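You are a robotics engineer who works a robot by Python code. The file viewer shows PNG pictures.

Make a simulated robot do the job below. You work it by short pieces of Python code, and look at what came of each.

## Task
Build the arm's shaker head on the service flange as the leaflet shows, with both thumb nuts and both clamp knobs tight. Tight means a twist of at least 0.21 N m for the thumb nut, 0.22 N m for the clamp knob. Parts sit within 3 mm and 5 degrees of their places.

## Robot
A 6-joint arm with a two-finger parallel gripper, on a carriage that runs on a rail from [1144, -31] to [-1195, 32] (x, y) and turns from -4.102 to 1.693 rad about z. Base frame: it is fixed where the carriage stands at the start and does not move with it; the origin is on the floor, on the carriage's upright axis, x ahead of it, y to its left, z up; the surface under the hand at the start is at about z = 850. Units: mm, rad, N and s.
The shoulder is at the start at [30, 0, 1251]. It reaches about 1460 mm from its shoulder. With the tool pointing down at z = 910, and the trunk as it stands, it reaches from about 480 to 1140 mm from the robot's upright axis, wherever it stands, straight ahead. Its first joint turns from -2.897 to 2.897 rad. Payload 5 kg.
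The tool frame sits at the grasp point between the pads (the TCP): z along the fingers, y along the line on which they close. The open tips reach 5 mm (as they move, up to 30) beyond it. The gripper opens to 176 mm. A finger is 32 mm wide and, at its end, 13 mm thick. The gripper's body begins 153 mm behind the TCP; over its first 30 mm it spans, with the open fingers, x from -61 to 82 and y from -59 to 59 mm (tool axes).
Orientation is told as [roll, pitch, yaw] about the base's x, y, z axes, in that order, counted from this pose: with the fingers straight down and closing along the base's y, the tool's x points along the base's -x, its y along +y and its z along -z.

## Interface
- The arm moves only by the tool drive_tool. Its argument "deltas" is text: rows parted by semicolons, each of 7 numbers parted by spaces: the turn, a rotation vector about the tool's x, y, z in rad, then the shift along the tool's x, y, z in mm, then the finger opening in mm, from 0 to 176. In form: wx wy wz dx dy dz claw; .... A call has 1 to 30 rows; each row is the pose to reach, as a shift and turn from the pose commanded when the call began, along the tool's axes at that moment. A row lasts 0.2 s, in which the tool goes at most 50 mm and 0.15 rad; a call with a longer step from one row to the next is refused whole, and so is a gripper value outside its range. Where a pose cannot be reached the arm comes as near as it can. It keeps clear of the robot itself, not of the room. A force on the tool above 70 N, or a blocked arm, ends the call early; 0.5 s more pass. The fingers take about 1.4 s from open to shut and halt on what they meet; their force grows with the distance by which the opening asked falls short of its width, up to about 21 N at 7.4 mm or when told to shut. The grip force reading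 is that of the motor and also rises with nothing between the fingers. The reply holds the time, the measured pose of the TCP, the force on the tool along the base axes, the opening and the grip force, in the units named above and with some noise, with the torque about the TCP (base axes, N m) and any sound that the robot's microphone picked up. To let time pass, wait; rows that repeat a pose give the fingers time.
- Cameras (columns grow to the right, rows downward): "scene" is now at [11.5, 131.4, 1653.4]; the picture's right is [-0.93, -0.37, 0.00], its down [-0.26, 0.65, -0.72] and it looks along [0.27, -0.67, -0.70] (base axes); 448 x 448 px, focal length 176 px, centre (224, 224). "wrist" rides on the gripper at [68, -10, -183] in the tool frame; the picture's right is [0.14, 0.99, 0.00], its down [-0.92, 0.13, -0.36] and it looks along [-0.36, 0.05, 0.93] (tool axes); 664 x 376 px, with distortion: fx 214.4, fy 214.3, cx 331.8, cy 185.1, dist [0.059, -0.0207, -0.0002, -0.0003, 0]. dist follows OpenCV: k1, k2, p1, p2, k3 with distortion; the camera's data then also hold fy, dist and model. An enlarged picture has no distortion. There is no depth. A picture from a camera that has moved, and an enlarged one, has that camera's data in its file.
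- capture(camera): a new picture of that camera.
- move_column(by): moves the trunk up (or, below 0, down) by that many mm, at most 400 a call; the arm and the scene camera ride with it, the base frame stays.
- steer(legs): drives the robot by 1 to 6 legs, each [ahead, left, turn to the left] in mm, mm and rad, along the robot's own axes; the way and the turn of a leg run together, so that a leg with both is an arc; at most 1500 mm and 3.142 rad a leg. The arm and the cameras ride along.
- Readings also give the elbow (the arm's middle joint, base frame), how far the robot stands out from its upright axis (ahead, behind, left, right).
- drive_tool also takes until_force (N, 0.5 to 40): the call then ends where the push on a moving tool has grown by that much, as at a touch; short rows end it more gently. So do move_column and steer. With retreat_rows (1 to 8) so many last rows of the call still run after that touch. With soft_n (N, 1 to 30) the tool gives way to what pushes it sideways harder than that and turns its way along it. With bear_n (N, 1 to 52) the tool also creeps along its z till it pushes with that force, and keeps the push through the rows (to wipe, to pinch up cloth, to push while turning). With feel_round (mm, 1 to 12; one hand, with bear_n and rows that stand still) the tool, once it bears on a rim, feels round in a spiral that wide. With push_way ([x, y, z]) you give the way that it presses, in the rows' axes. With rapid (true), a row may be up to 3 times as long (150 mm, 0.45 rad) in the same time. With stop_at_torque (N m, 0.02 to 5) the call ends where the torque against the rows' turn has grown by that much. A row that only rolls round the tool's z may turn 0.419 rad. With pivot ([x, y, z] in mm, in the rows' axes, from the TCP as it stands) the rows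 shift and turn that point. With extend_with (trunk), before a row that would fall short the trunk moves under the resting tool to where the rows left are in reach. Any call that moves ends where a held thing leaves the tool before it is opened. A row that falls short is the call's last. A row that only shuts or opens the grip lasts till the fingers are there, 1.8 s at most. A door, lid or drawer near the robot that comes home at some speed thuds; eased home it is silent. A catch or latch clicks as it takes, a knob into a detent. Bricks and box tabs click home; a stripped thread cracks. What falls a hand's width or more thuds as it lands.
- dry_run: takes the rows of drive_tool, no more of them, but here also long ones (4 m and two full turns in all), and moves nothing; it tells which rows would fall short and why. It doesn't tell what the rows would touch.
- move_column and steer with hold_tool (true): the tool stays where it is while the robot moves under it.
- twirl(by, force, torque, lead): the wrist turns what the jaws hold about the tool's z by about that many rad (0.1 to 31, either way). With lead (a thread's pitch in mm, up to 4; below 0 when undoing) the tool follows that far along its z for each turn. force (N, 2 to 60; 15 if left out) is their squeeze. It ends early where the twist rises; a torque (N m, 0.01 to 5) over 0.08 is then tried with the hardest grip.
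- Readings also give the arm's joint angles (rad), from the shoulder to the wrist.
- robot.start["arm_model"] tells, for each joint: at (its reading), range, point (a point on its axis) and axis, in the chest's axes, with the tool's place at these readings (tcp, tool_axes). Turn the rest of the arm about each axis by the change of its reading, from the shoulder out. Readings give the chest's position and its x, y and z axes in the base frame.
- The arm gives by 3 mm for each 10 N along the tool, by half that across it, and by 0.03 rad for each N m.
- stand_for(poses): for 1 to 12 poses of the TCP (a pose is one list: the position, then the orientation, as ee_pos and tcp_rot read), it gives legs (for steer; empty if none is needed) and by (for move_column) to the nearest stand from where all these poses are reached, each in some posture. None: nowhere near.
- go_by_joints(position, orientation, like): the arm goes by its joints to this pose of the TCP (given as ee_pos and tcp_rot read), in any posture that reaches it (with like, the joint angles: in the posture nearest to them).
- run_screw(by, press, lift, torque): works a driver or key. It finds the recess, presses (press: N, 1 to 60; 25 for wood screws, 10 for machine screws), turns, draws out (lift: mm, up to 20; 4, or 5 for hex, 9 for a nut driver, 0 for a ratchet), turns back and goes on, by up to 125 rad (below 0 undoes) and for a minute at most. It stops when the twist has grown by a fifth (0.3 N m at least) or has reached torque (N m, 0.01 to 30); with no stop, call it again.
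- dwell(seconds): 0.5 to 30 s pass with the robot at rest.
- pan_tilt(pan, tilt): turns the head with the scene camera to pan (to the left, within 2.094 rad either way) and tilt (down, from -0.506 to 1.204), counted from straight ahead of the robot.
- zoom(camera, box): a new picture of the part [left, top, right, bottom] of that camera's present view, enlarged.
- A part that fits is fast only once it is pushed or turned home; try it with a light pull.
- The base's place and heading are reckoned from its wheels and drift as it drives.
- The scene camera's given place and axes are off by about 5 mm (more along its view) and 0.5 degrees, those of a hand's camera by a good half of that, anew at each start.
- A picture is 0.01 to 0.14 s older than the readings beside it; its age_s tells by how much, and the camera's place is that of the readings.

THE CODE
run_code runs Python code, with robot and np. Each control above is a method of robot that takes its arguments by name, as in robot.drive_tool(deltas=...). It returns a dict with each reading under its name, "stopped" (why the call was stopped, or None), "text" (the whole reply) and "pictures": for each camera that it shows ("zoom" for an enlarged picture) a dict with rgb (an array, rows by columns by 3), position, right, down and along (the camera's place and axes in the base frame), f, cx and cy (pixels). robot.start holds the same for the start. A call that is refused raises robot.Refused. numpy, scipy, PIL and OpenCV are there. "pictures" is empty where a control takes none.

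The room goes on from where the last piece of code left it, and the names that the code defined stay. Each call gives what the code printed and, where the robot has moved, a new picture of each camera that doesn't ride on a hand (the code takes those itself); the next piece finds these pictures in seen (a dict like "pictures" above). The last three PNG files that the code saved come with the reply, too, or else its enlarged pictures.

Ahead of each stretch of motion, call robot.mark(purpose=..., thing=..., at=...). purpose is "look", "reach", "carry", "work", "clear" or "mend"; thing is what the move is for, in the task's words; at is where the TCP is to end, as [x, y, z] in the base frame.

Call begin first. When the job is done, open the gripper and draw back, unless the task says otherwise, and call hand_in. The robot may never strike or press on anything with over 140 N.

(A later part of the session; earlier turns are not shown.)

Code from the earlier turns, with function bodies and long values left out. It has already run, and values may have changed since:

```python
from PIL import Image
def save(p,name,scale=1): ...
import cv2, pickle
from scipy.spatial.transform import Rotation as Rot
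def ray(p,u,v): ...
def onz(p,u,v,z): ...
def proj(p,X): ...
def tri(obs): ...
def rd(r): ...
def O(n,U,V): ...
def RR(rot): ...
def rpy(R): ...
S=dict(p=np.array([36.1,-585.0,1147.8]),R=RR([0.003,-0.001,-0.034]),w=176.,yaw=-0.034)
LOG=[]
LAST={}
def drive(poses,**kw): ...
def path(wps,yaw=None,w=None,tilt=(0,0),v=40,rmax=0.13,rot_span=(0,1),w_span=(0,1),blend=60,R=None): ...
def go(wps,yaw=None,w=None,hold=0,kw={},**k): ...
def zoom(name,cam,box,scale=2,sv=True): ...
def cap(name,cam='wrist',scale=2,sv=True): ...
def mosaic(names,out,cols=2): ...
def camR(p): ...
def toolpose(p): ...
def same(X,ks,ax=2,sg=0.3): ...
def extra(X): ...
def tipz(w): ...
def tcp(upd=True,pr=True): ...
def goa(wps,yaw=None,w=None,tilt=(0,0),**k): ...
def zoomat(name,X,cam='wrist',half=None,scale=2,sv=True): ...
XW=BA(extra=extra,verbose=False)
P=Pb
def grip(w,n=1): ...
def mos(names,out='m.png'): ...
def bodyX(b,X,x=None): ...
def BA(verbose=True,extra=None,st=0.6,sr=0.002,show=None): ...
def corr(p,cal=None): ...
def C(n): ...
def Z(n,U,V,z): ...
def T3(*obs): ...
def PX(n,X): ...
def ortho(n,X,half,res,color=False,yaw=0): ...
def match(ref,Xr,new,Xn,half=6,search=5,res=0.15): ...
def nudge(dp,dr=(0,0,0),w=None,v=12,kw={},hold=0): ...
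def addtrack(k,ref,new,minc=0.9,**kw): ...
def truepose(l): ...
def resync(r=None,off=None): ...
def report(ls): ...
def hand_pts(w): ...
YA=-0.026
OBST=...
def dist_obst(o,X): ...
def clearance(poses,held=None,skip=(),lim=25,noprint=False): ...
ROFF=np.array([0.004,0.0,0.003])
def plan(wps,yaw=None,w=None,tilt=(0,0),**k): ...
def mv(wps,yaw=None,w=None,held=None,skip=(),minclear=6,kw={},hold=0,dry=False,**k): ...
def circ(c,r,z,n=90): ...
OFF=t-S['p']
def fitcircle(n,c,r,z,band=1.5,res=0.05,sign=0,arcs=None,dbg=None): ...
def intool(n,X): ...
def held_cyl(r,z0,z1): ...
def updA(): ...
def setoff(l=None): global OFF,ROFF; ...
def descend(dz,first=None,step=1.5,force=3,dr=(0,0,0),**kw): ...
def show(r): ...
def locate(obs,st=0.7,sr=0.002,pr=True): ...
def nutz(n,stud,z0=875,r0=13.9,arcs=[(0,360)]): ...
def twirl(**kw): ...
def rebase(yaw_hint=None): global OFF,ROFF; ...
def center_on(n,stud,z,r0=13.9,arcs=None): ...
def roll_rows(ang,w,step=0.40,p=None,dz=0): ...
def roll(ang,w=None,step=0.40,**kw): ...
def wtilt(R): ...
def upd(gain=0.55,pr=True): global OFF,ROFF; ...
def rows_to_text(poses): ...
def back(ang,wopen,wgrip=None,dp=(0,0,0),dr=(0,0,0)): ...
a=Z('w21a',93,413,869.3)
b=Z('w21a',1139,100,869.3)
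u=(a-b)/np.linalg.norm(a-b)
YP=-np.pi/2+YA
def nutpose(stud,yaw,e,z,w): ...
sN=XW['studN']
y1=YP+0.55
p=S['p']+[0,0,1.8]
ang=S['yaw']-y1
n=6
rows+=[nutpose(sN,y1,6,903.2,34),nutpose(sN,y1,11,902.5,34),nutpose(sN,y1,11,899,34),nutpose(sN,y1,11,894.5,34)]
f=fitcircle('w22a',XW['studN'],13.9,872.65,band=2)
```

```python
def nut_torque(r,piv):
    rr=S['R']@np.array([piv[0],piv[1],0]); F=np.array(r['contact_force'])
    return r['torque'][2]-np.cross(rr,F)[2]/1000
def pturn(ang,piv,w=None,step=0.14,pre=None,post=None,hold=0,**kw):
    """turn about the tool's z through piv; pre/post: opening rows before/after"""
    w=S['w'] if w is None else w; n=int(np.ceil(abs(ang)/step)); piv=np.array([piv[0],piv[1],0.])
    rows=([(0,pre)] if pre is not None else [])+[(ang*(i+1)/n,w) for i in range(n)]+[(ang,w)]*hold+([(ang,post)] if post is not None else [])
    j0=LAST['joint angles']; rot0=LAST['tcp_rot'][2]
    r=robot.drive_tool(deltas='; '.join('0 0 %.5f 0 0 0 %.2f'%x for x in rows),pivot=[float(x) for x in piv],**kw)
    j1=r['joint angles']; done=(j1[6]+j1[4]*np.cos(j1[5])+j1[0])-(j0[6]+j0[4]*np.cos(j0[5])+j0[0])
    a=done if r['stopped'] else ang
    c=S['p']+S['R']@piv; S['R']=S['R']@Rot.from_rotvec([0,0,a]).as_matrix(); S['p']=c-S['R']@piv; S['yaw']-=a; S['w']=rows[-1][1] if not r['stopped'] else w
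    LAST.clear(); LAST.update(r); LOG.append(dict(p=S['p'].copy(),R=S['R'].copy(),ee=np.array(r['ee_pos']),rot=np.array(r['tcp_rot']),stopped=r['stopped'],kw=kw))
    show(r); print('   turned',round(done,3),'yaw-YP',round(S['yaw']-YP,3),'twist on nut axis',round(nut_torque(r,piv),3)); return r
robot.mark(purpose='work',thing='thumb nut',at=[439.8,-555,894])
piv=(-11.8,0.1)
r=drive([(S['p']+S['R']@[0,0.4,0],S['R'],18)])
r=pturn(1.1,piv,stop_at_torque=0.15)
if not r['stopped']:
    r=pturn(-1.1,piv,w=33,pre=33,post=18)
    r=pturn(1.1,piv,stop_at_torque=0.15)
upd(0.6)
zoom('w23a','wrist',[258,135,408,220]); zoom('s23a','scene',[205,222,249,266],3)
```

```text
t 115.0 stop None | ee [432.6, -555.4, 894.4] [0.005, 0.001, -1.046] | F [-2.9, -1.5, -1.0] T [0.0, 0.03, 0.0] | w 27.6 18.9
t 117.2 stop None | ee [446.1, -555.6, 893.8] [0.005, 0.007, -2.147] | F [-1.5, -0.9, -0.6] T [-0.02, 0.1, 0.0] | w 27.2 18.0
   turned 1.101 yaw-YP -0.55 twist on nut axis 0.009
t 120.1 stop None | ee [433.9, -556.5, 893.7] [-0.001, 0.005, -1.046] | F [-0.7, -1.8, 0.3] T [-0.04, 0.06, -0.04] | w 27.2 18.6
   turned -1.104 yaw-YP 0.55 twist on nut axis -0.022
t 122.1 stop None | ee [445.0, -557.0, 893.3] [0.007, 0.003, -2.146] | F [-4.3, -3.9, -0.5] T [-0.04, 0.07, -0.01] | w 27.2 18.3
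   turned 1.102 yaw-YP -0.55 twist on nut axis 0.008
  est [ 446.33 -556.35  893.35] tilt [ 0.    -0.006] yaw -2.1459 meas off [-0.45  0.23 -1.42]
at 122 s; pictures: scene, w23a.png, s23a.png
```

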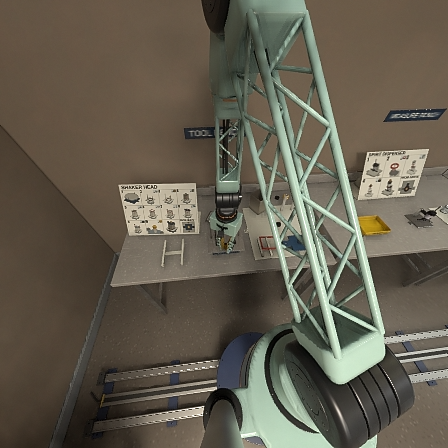

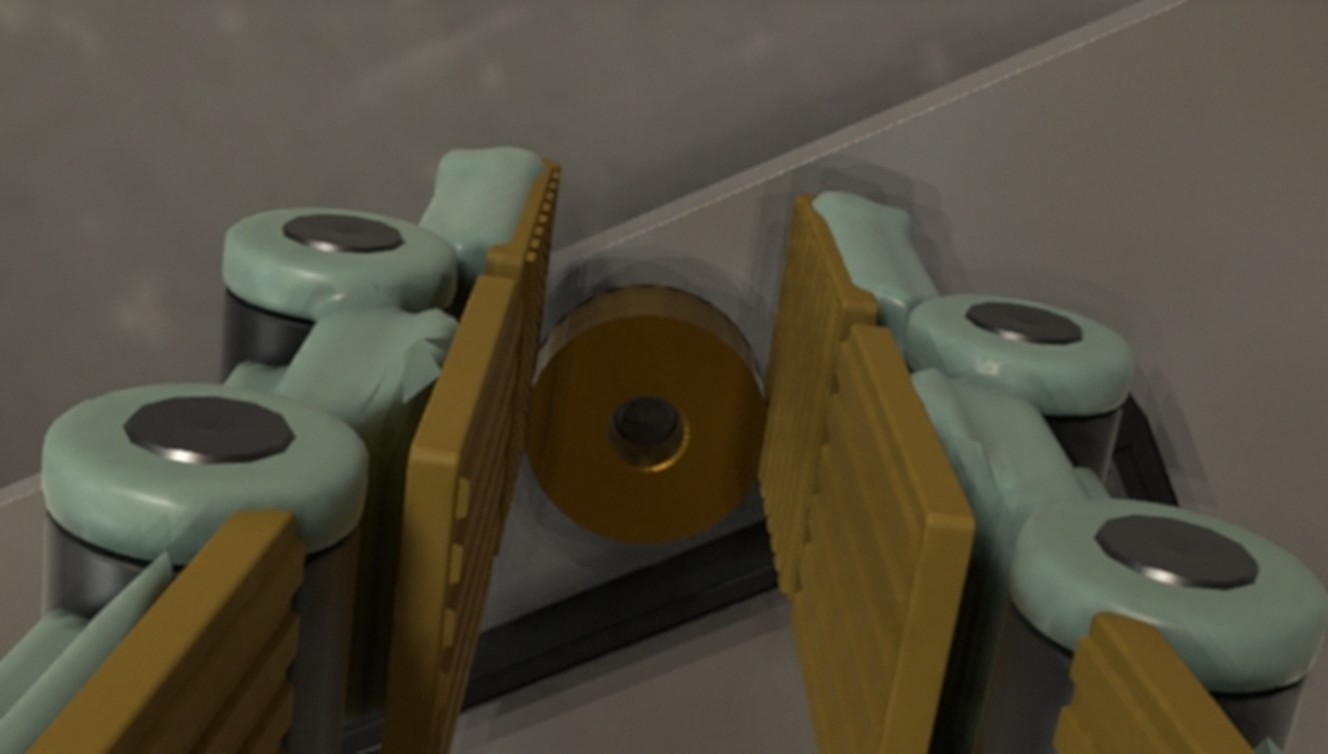

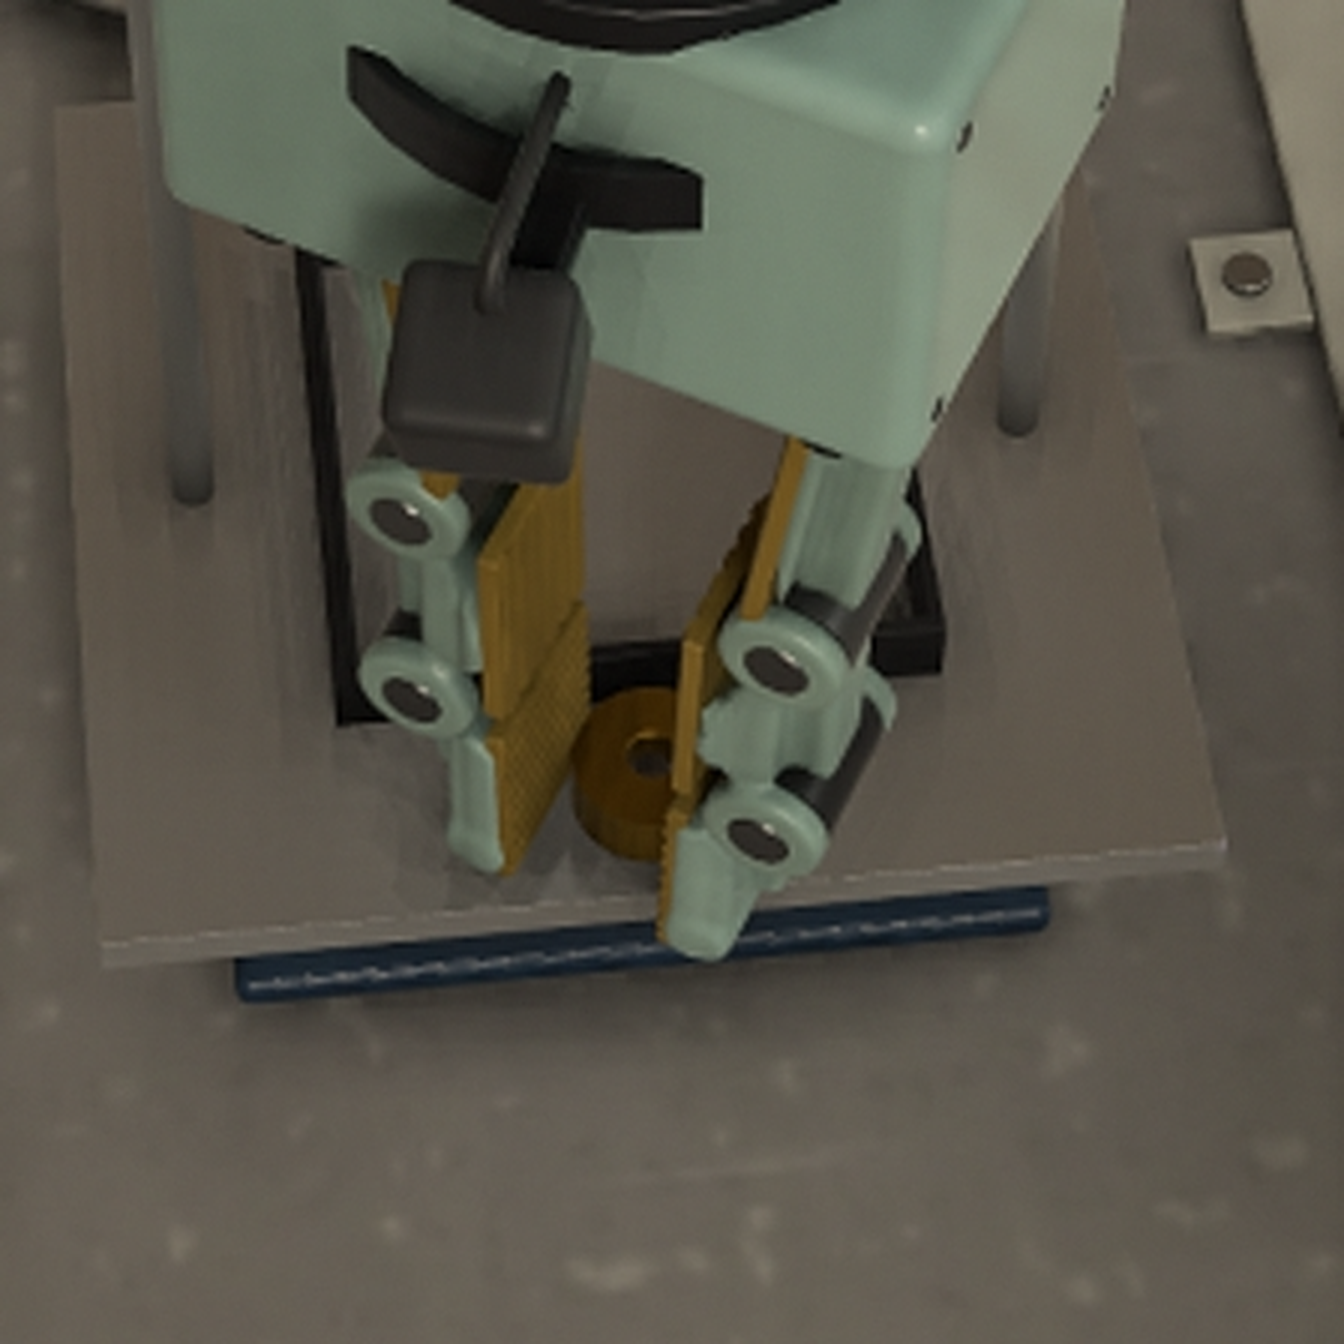

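```python
def pturn(ang,piv,w=None,step=0.14,pre=None,post=None,hold=0,shift=(0,0,0),**kw):
    w=S['w'] if w is None else w; n=int(np.ceil(abs(ang)/step)); piv=np.array([piv[0],piv[1],0.]); sh=S['R'].T@np.array(shift,float)
    rows=[(ang*(i+1)/n,w) for i in range(n)]+[(ang,w)]*hold+([(ang,post)] if post is not None else [])
    txt=(['0 0 0 0 0 0 %.2f'%pre] if pre is not None else [])+['0 0 %.5f %.3f %.3f %.3f %.2f'%(a,*sh,b) for a,b in rows]
    j0=LAST['joint angles']
    r=robot.drive_tool(deltas='; '.join(txt),pivot=[float(x) for x in piv],**kw)
    j1=r['joint angles']; done=(j1[6]+j1[4]*np.cos(j1[5])+j1[0])-(j0[6]+j0[4]*np.cos(j0[5])+j0[0])
    a=done if r['stopped'] else ang
    c=S['p']+S['R']@piv+shift; S['R']=S['R']@Rot.from_rotvec([0,0,a]).as_matrix(); S['p']=c-S['R']@piv; S['yaw']-=a; S['w']=rows[-1][1] if not r['stopped'] else w
    LAST.clear(); LAST.update(r); LOG.append(dict(p=S['p'].copy(),R=S['R'].copy(),ee=np.array(r['ee_pos']),rot=np.array(r['tcp_rot']),stopped=r['stopped'],kw=kw))
    show(r); print('   turned',round(done,3),'yaw-YP',round(S['yaw']-YP,3),'twist on nut axis',round(nut_torque(r,piv),3)); return r
def strokes(n,piv,half=0.55,stop=0.15):
    for i in range(n):
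        F=np.array(LAST['contact_force']); sh=np.r_[np.clip(F[:2]*0.07,-0.4,0.4),0]
        pturn(-(YP+half-S['yaw']),piv,w=33,pre=33,post=18,shift=sh)
        r=pturn(2*half,piv,stop_at_torque=stop)
        if r['stopped']: print(r['stopped']); return r
    return r
r=strokes(5,piv)
upd(0.6)
zoom('w24a','wrist',[258,135,408,220]); zoom('s24a','scene',[205,222,249,266],3)
```

```text
t 125.5 stop None | ee [433.2, -556.7, 894.3] [-0.001, 0.0, -1.047] | F [-0.6, 0.7, 0.8] T [-0.01, 0.03, 0.0] | w 27.2 18.9
   turned -1.099 yaw-YP 0.55 twist on nut axis 0.002
t 127.5 stop None | ee [446.0, -556.3, 894.4] [0.007, 0.006, -2.149] | F [-5.2, -3.8, 0.3] T [-0.04, 0.14, -0.01] | w 27.2 18.8
   turned 1.104 yaw-YP -0.55 twist on nut axis 0.018
t 131.2 stop None | ee [434.5, -556.6, 895.5] [-0.001, 0.003, -1.044] | F [-1.2, -0.4, -0.9] T [0.01, 0.05, -0.02] | w 27.2 18.4
   turned -1.108 yaw-YP 0.55 twist on nut axis -0.005
t 133.4 stop stopped in row 8: the torque grew by the amount asked; the commanded p | ee [443.6, -555.7, 895.3] [0.006, -0.001, -2.067] | F [-0.5, 2.1, -0.5] T [0.25, -0.1, -0.03] | w 27.2 18.5
   turned 1.025 yaw-YP -0.475 twist on nut axis -0.013
stopped in row 8: the torque grew by the amount asked; the commanded pose is now the measured one
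  est [ 444.71 -555.96  893.85] tilt [-0.002 -0.005] yaw -2.0678 meas off [-0.93  1.13 -0.31]
at 133 s; pictures: scene, w24a.png, s24a.png
```

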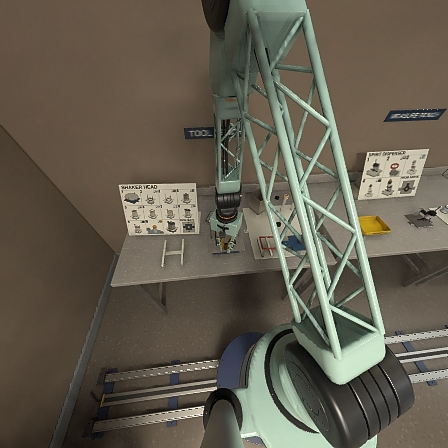

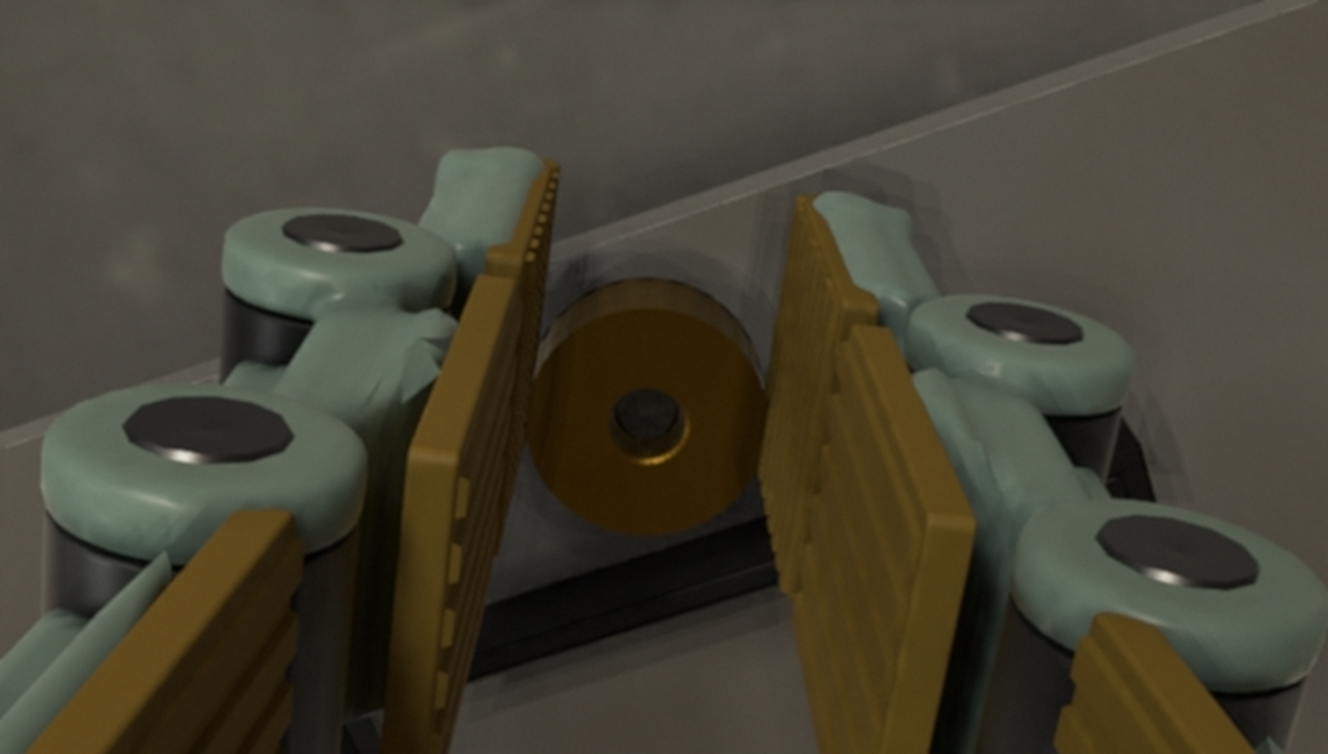

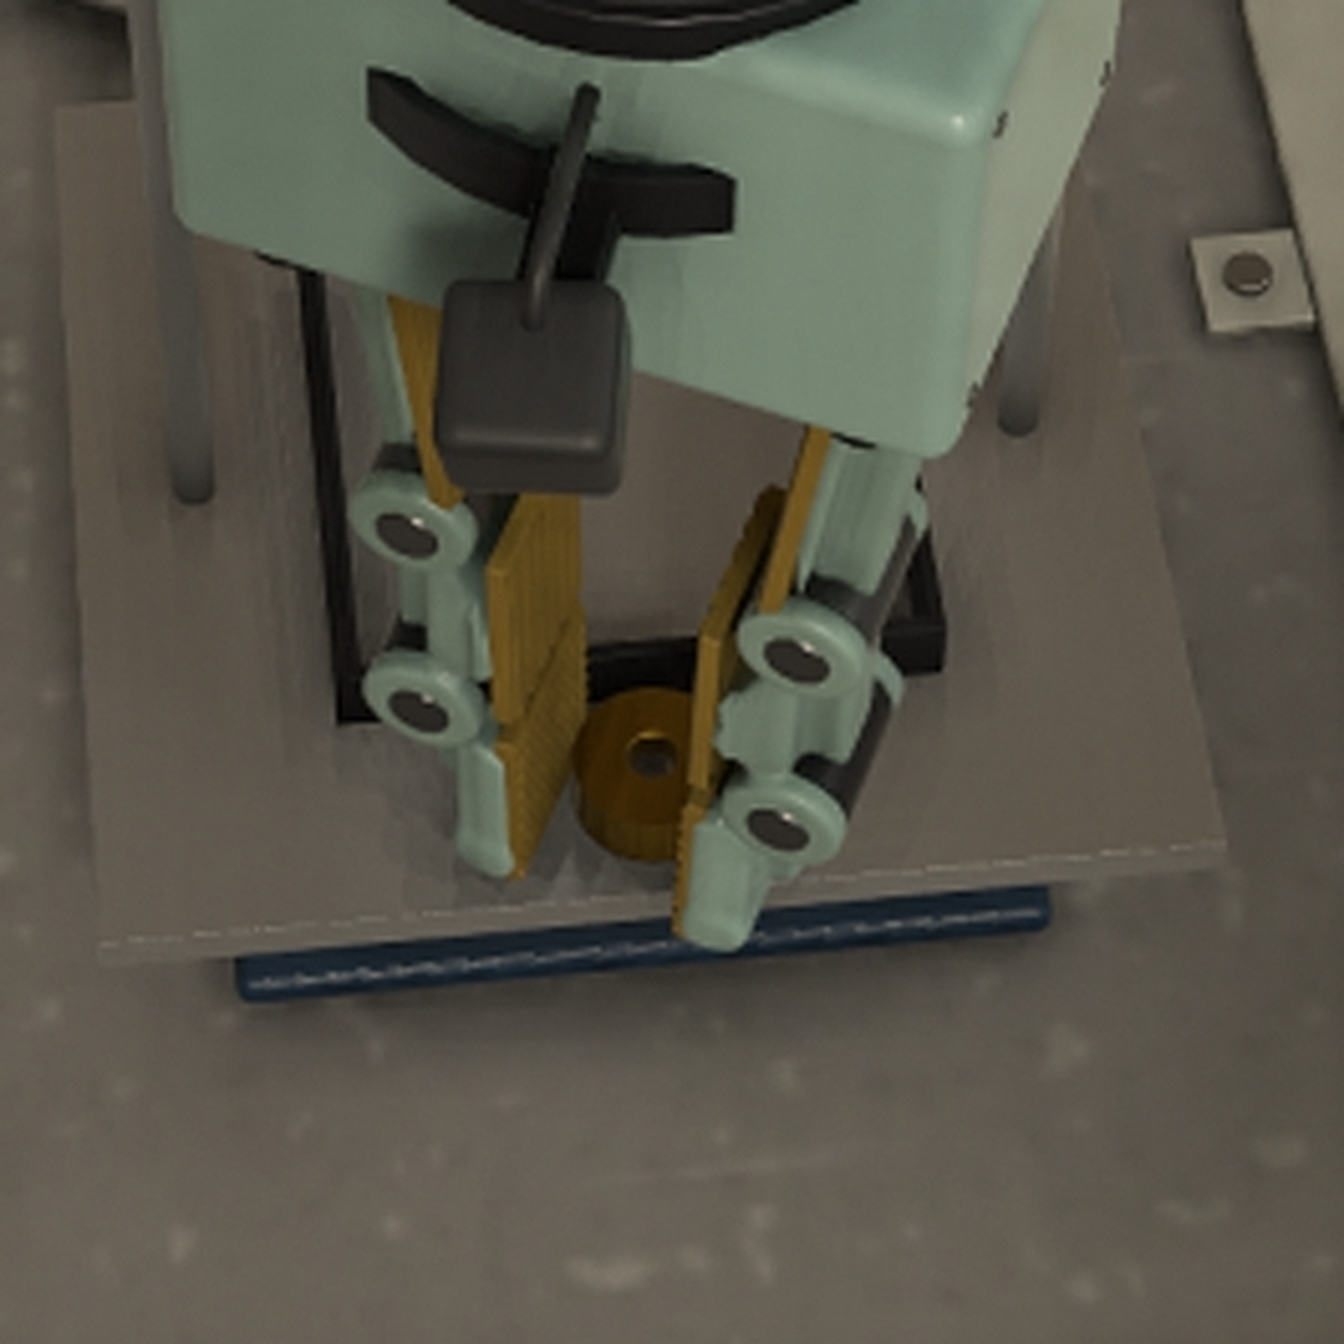

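```python
r=pturn(-0.75,piv,w=33,pre=33,post=18)
r=pturn(0.7,piv,step=0.03,stop_at_torque=0.32); print(r['stopped'])
upd(0.6)
zoom('w25a','wrist',[258,135,408,220])
```

```text
t 136.2 stop None | ee [436.5, -555.3, 894.3] [-0.002, -0.009, -1.312] | F [1.5, -0.3, -0.3] T [-0.05, -0.06, 0.0] | w 28.1 19.8
   turned -0.755 yaw-YP 0.275 twist on nut axis -0.016
t 143.3 stop None | ee [443.3, -554.8, 895.1] [0.008, -0.001, -2.011] | F [0.5, 0.0, 0.4] T [0.03, 0.01, 0.09] | w 27.2 19.1
   turned 0.699 yaw-YP -0.425 twist on nut axis 0.085
None
  est [ 444.04 -555.5   894.12] tilt [-0.003 -0.007] yaw -2.0127 meas off [-1.03  1.15 -0.19]
at 143 s; pictures: scene, w25a.png
```

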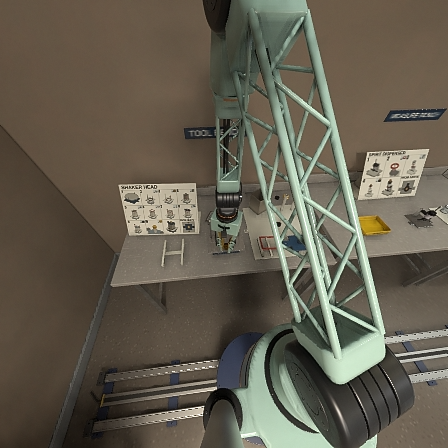

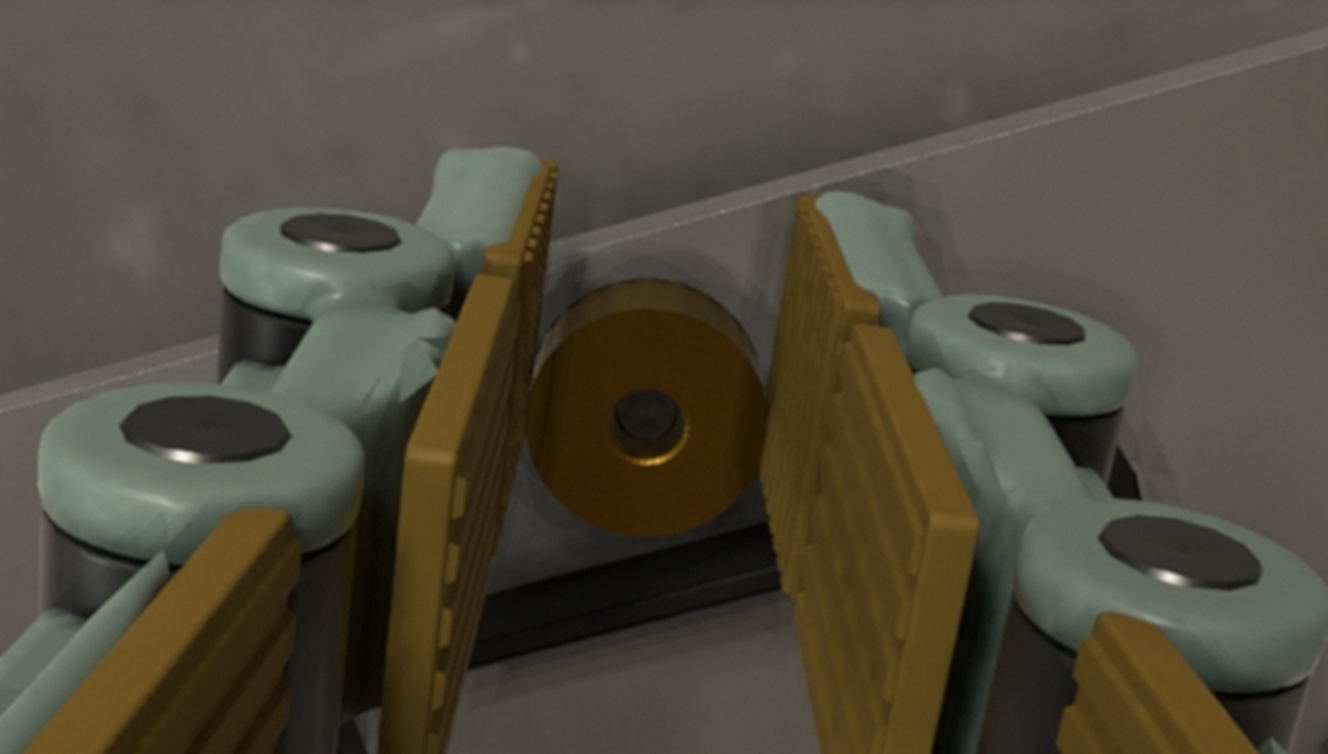

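```python
zoom('k0','wrist',[310,160,356,186])
r=pturn(0.125,piv,step=0.07,hold=1)
upd(0.3)
zoom('k1','wrist',[310,160,356,186])
def stack(names,out='m.png',gain=2.0,crop=None):
    ims=[np.clip(np.asarray(Image.open(n+'.png')).astype(float)*gain,0,255).astype(np.uint8) for n in names]
    if crop: ims=[i[crop[1]:crop[3],crop[0]:crop[2]] for i in ims]
    Image.fromarray(np.vstack(ims)).save(out)
stack(['k0','k1'],crop=(200,0,1100,420))
```

```text
t 144.1 stop None | ee [445.1, -554.2, 894.5] [0.009, -0.001, -2.139] | F [2.7, 2.0, 0.0] T [0.09, -0.07, 0.18] | w 27.2 18.5
   turned 0.125 yaw-YP -0.55 twist on nut axis 0.166
  est [ 445.49 -555.73  894.03] tilt [-0.003 -0.007] yaw -2.1373 meas off [-0.4   2.61 -0.69]
at 144 s; pictures: scene, k0.png, k1.png, m.png
```

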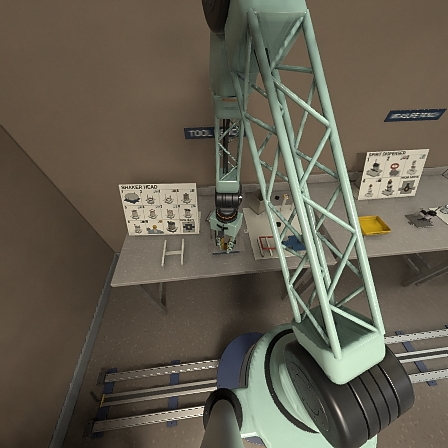

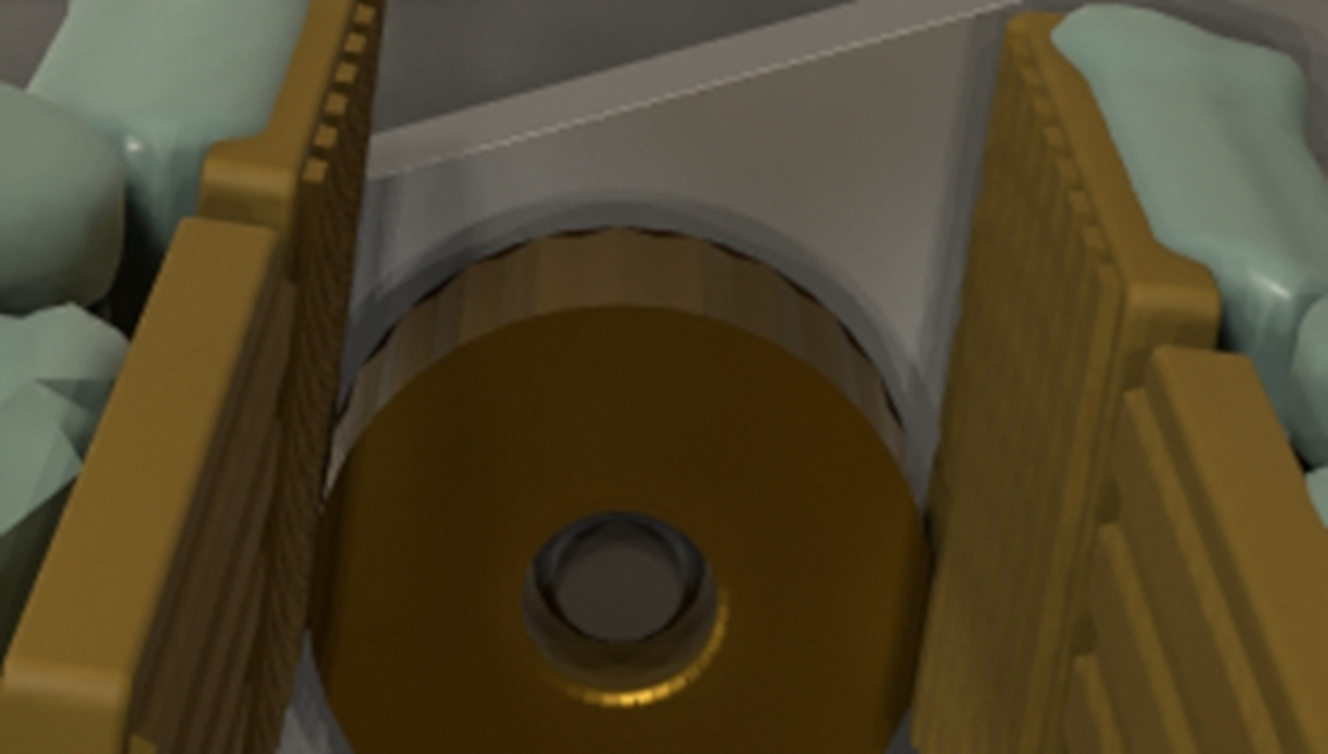

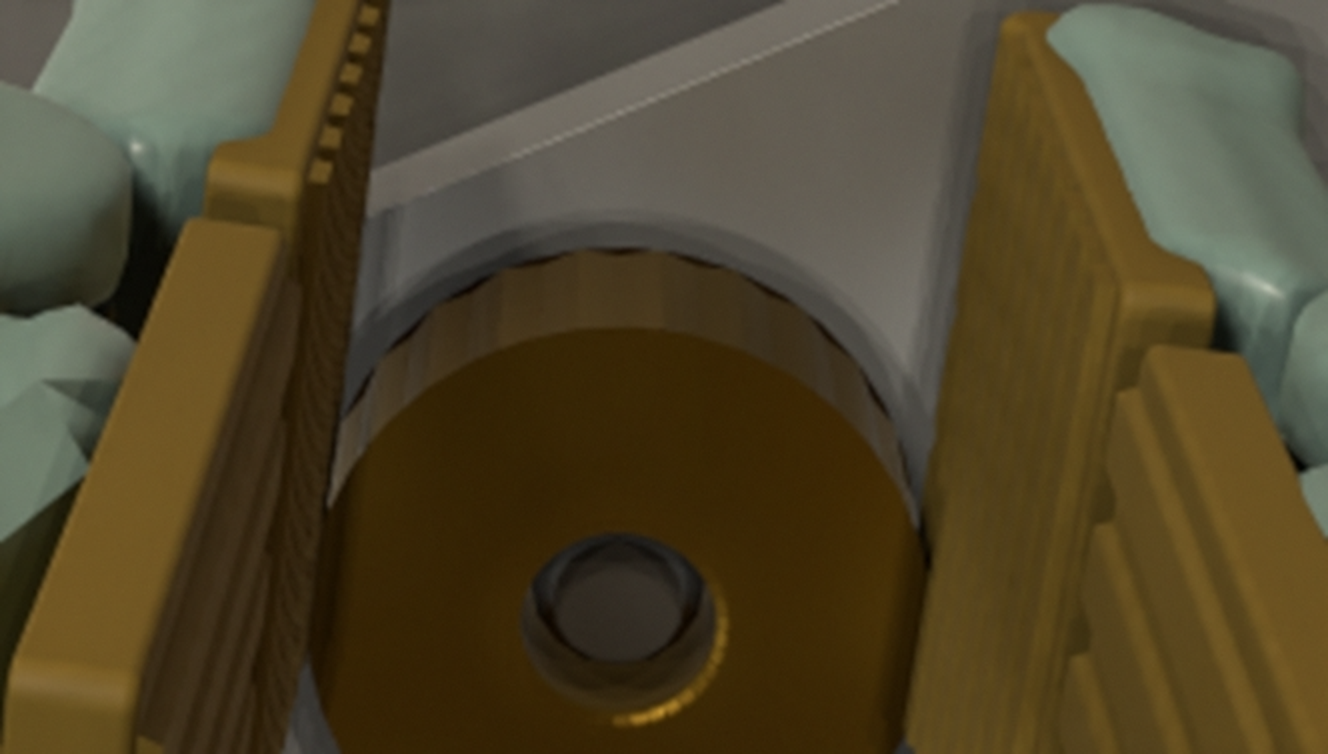

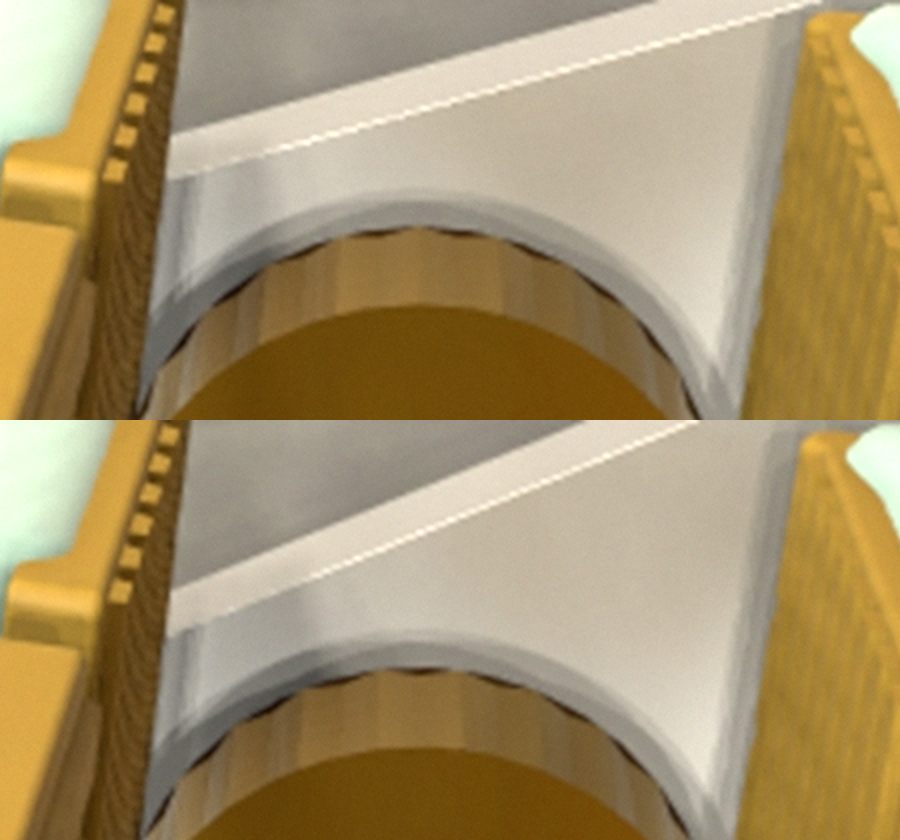

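```python
f=fitcircle('k1',XW['studN'],13.9,871.8,band=2,arcs=[(205,335)]); print(f,intool('k1',f[0]))
zoom('k2','wrist',[258,135,408,220],sv=False); t,R=center_on('k2',XW['studN'],871.8,arcs=[(40,140),(220,320)])
y0=S['yaw']+ROFF[2]; y1=YP+0.2; rows=[(S['p'],S['R'],34)]
for i in range(6):
    q=(i+1)/6; e=12.3+(2.5-12.3)*np.clip((q-0.4)/0.6,0,1); rows.append(nutpose(sN,y0+(y1-y0)*q,e,893.5,34))
r=drive(rows); S['yaw']=y1-ROFF[2]; upd(0.6)
zoom('k3','wrist',[268,122,398,196])
f=fitcircle('k3',XW['studN'],13.9,871.8,band=2); print(f,intool('k3',f[0]))
```

```text
(array([ 439.054, -566.436,  871.8  ]), 13.98, 0.023, 41) [-12.516   0.141  22.216]
hand [ 446.23 -555.45  894.03] (13.93, 0.052, 64)
t 146.2 stop None | ee [438.4, -564.0, 892.9] [-0.007, 0.002, -1.404] | F [0.2, 0.0, -0.5] T [0.05, 0.01, 0.0] | w 33.9 0.0
  est [ 439.17 -563.93  893.22] tilt [0.001 0.003] yaw -1.4005 meas off [-0.29  1.43 -0.94]
(array([ 439.958, -565.993,  871.8  ]), 13.97, 0.041, 118) [-2.189  0.494 21.416]
at 146 s; pictures: scene, k3.png
```

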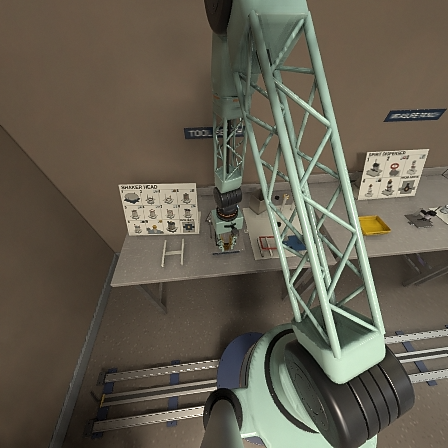

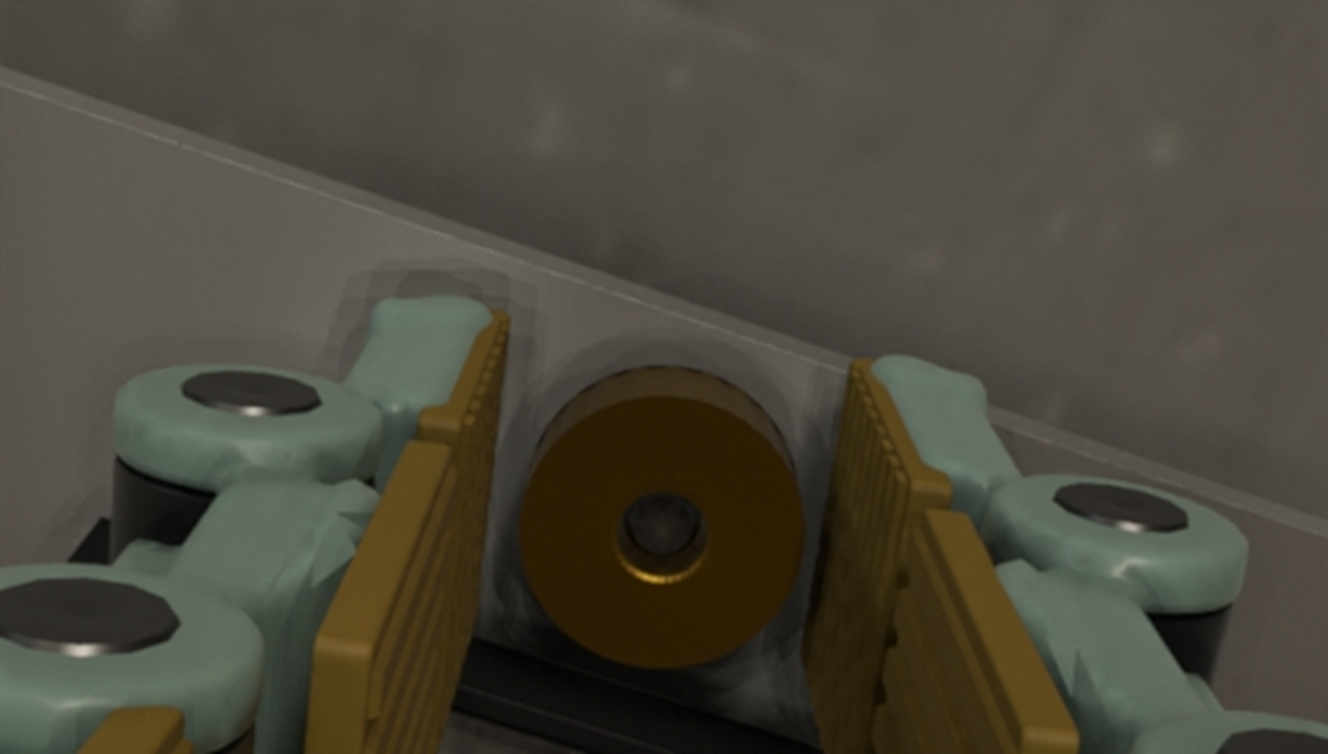

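```python
def knurl(n,stud,ztop,r=13.9,h=11.7,N=24,arc=55):
    f=fitcircle(n,stud,r,ztop,band=2,arcs=[(30,150),(210,330)]); c=f[0]; cam=C(n)
    a0=np.arctan2(*(cam['position']-c)[1::-1]); a=a0+np.radians(np.linspace(-arc,arc,400))
    im=np.asarray(P[n]['rgb']).astype(np.float32).mean(2); best=None
    for hh in np.arange(h-2,h+2.1,0.25):
        pts=np.stack([c[0]+r*np.cos(a),c[1]+r*np.sin(a),np.full(a.size,ztop-hh)],1); uv=(proj(cam,pts)-0.5).astype(np.float32)
        v=cv2.remap(im,uv[None,:,0],uv[None,:,1],cv2.INTER_CUBIC)[0]; v=v-np.polyval(np.polyfit(a-a0,v,5),a-a0)
        z=np.sum(v*np.hanning(a.size)*np.exp(1j*N*a))/a.size*4
        if best is None or abs(z)>abs(best[0]): best=(z,hh)
    return round(float(np.angle(-best[0])/N%(2*np.pi/N)),3),round(float(abs(best[0])),1),best[1]
zoom('k3z','wrist',[305,152,361,200],sv=False)
print([knurl(n,sN,871.8) for n in ['w24a','w25a','k2','k3','k3z']])
def twirl(**kw):
    r=robot.twirl(**kw); LAST.clear(); LAST.update(r)
    LOG.append(dict(p=S['p'].copy(),R=S['R'].copy(),ee=np.array(r['ee_pos']),rot=np.array(r['tcp_rot']),stopped=r['stopped'],kw=kw))
    show(r); print('   ',r['stopped']); rebase(); return r
r=twirl(by=0.4,force=40,torque=0.35)
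zoom('k4','wrist',[268,122,398,196]); print(knurl('k4',sN,871.8))
```

```text
[(0.158, 4.8, np.float64(11.7)), (0.088, 5.4, np.float64(11.45)), (0.085, 5.2, np.float64(11.45)), (0.085, 6.8, np.float64(11.45)), (0.087, 14.0, np.float64(11.45))]
t 150.9 stop None | ee [439.2, -565.0, 893.2] [0.0, 0.0, -1.799] | F [-0.4, 0.6, 0.7] T [0.01, 0.02, -0.01] | w 41.9 0.1
    mean force: [0.33, -0.17, 0.19] / fingers rolled: 0.401 / strokes: 1
    None
rebased [ 440.43 -564.65  893.41] [ 0.    -0.    -1.798] -1.798
(0.037, 8.0, np.float64(11.45))
at 151 s; pictures: scene, k4.png
```

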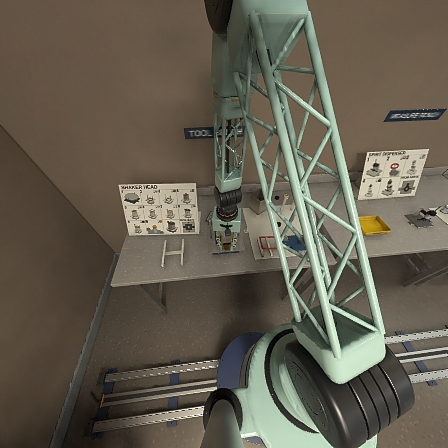

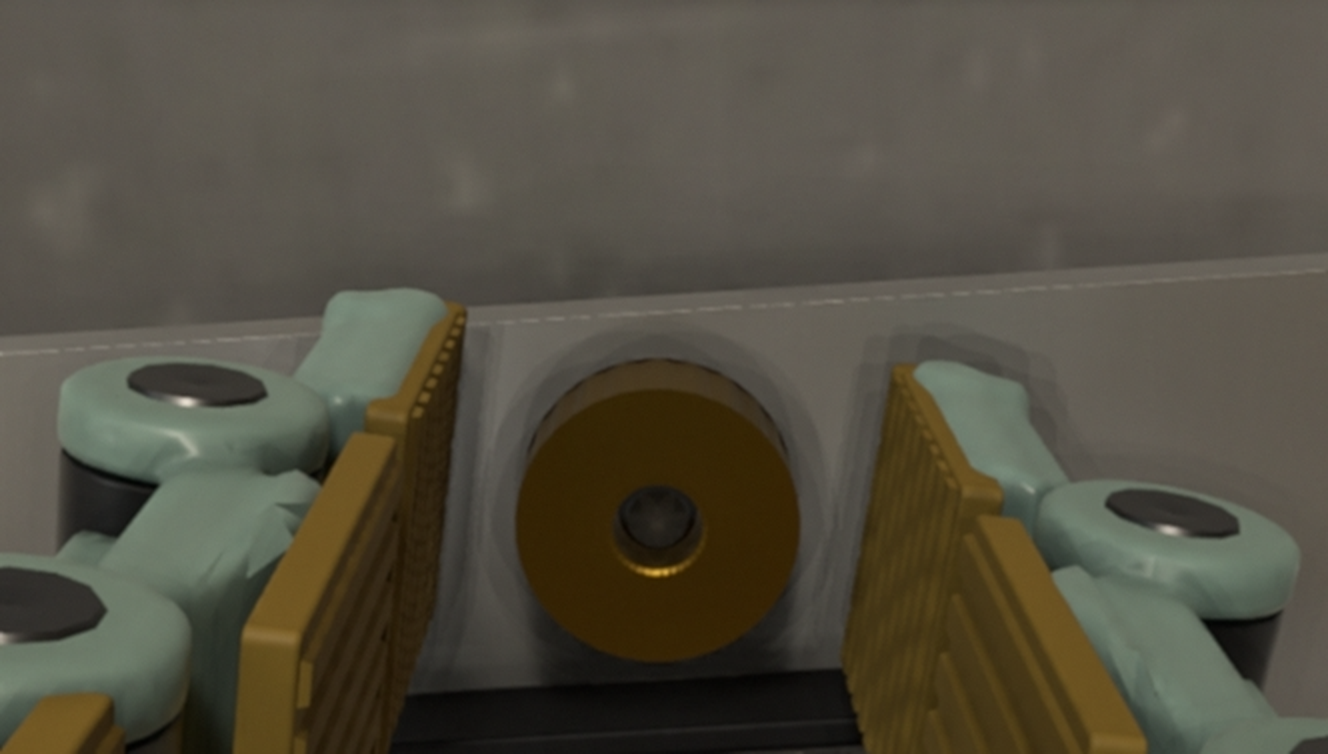

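```python
t,R=center_on('k4',sN,871.8); nin=R.T@(np.r_[sN[:2],871.8]-t); print(nin)
y1=YP+0.2; y0=S['yaw']
rows=[nutpose(sN,y0+(y1-y0)*(i+1)/3,1.8,892.0,35) for i in range(3)]; rows.append((rows[-1][0],rows[-1][1],0))
r=drive(rows); S['yaw']=y1; upd(0.5)
zoom('k5','wrist',[268,122,398,196],sv=False); f=fitcircle('k5',sN,13.9,871.8,band=2,arcs=[(30,150),(210,330)]); piv=intool('k5',f[0]); print(piv,knurl('k5',sN,871.8))
r=pturn(0.4,piv,step=0.05,stop_at_torque=0.28); print(r['stopped']); upd(0.5)
zoom('k6','wrist',[268,122,398,196]); print(knurl('k6',sN,871.8))
```

```text
hand [ 440.12 -564.64  893.41] (13.96, 0.046, 119)
[-1.595 -0.016 21.611]
t 152.4 stop None | ee [438.1, -563.8, 892.6] [-0.005, -0.003, -1.396] | F [1.8, 0.8, 1.1] T [-0.06, -0.03, -0.03] | w 28.0 20.9
  est [ 439.36 -564.39  892.06] tilt [-0.002  0.003] yaw -1.3949 meas off [-0.48  0.07  0.12]
[-1.835 -0.057 20.263] (0.035, 7.5, np.float64(11.2))
t 154.9 stop stopped in row 8: the torque grew by the amount asked; the commanded p | ee [438.6, -564.3, 892.2] [-0.001, 0.004, -1.721] | F [-0.1, -1.3, 1.1] T [-0.2, 0.14, 0.06] | w 27.2 20.3
   turned 0.324 yaw-YP -0.124 twist on nut axis 0.06
stopped in row 8: the torque grew by the amount asked; the commanded pose is now the measured one
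  est [ 439.83 -564.57  891.57] tilt [0.002 0.001] yaw -1.7193 meas off [-0.64 -0.3  -0.91]
(0.037, 7.6, np.float64(10.95))
at 155 s; pictures: scene, k6.png
```

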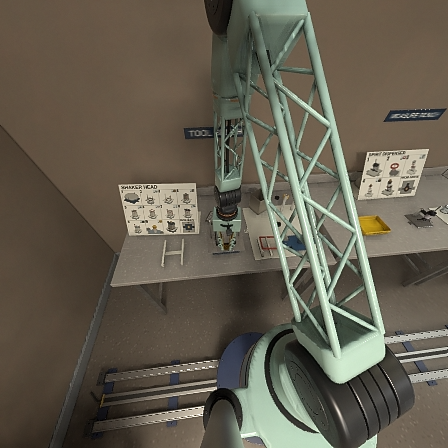

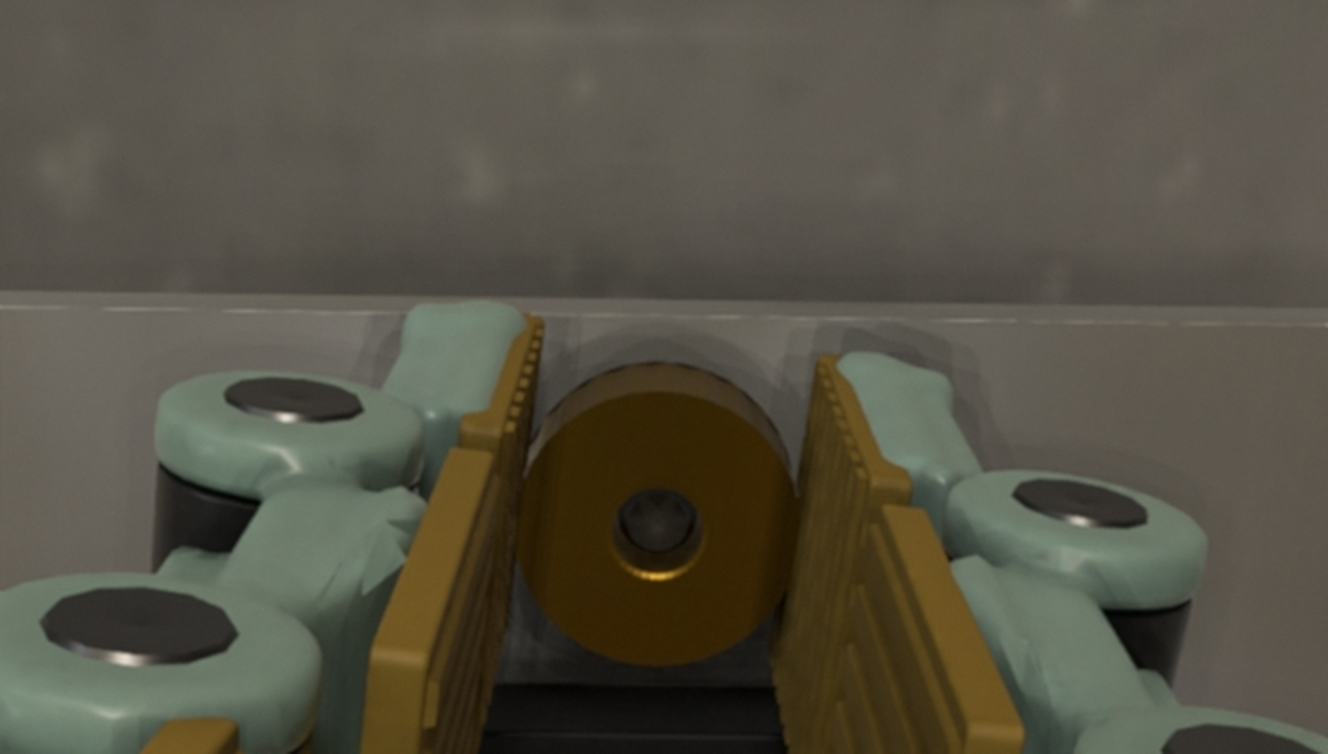

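```python
rebase(); S['w']=28
print(Z('s1d',1000,125,852),Z('s1d',1344,680,852),Z('s1d',1056,358,798))
OBST['nut1']=('c',439.8,-566.2,14,872)
robot.mark(purpose='clear',thing='thumb nut',at=[439,-564,930])
r=drive([(S['p'],S['R'],37)]+[(S['p']+[0,0,dz],S['R'],37) for dz in (4,14)])
robot.mark(purpose='reach',thing='second thumb nut',at=[-117,-770,839])
nb=XW['nutB']
r=mv([[439,-560,950],[290,-560,960],[nb[0],nb[1],930],[nb[0],nb[1],880]],yaw=YA,w=50,v=42,rot_span=(0.1,0.9),skip=('seat','nut1','plate'))
cap('w26'); zoomat('w26a',nb); print(PX('w26a',nb))
```

```text
rebased [ 439.7  -564.74  891.09] [-0.001  0.003 -1.72 ] -1.72
[-151.266 -972.211  852.   ] [-145.844 -661.82   852.   ] [-157.121 -884.921  798.   ]
t 156.2 stop None | ee [438.8, -564.6, 907.3] [-0.002, 0.0, -1.729] | F [0.2, 0.3, 0.7] T [0.03, 0.0, 0.0] | w 36.9 0.1
  rows 20 clear {}
t 160.8 stop None | ee [-118.0, -767.2, 881.5] [-0.002, 0.004, -0.027] | F [-0.1, 0.1, 0.3] T [-0.03, 0.0, -0.01] | w 49.8 0.0
  est [-117.43 -768.15  880.49] tilt [-0.001  0.002] yaw -0.0268 meas off [-1.85  2.47  0.89]
[[666.7 373.5]]
at 161 s; pictures: scene, w26.png, w26a.png
```

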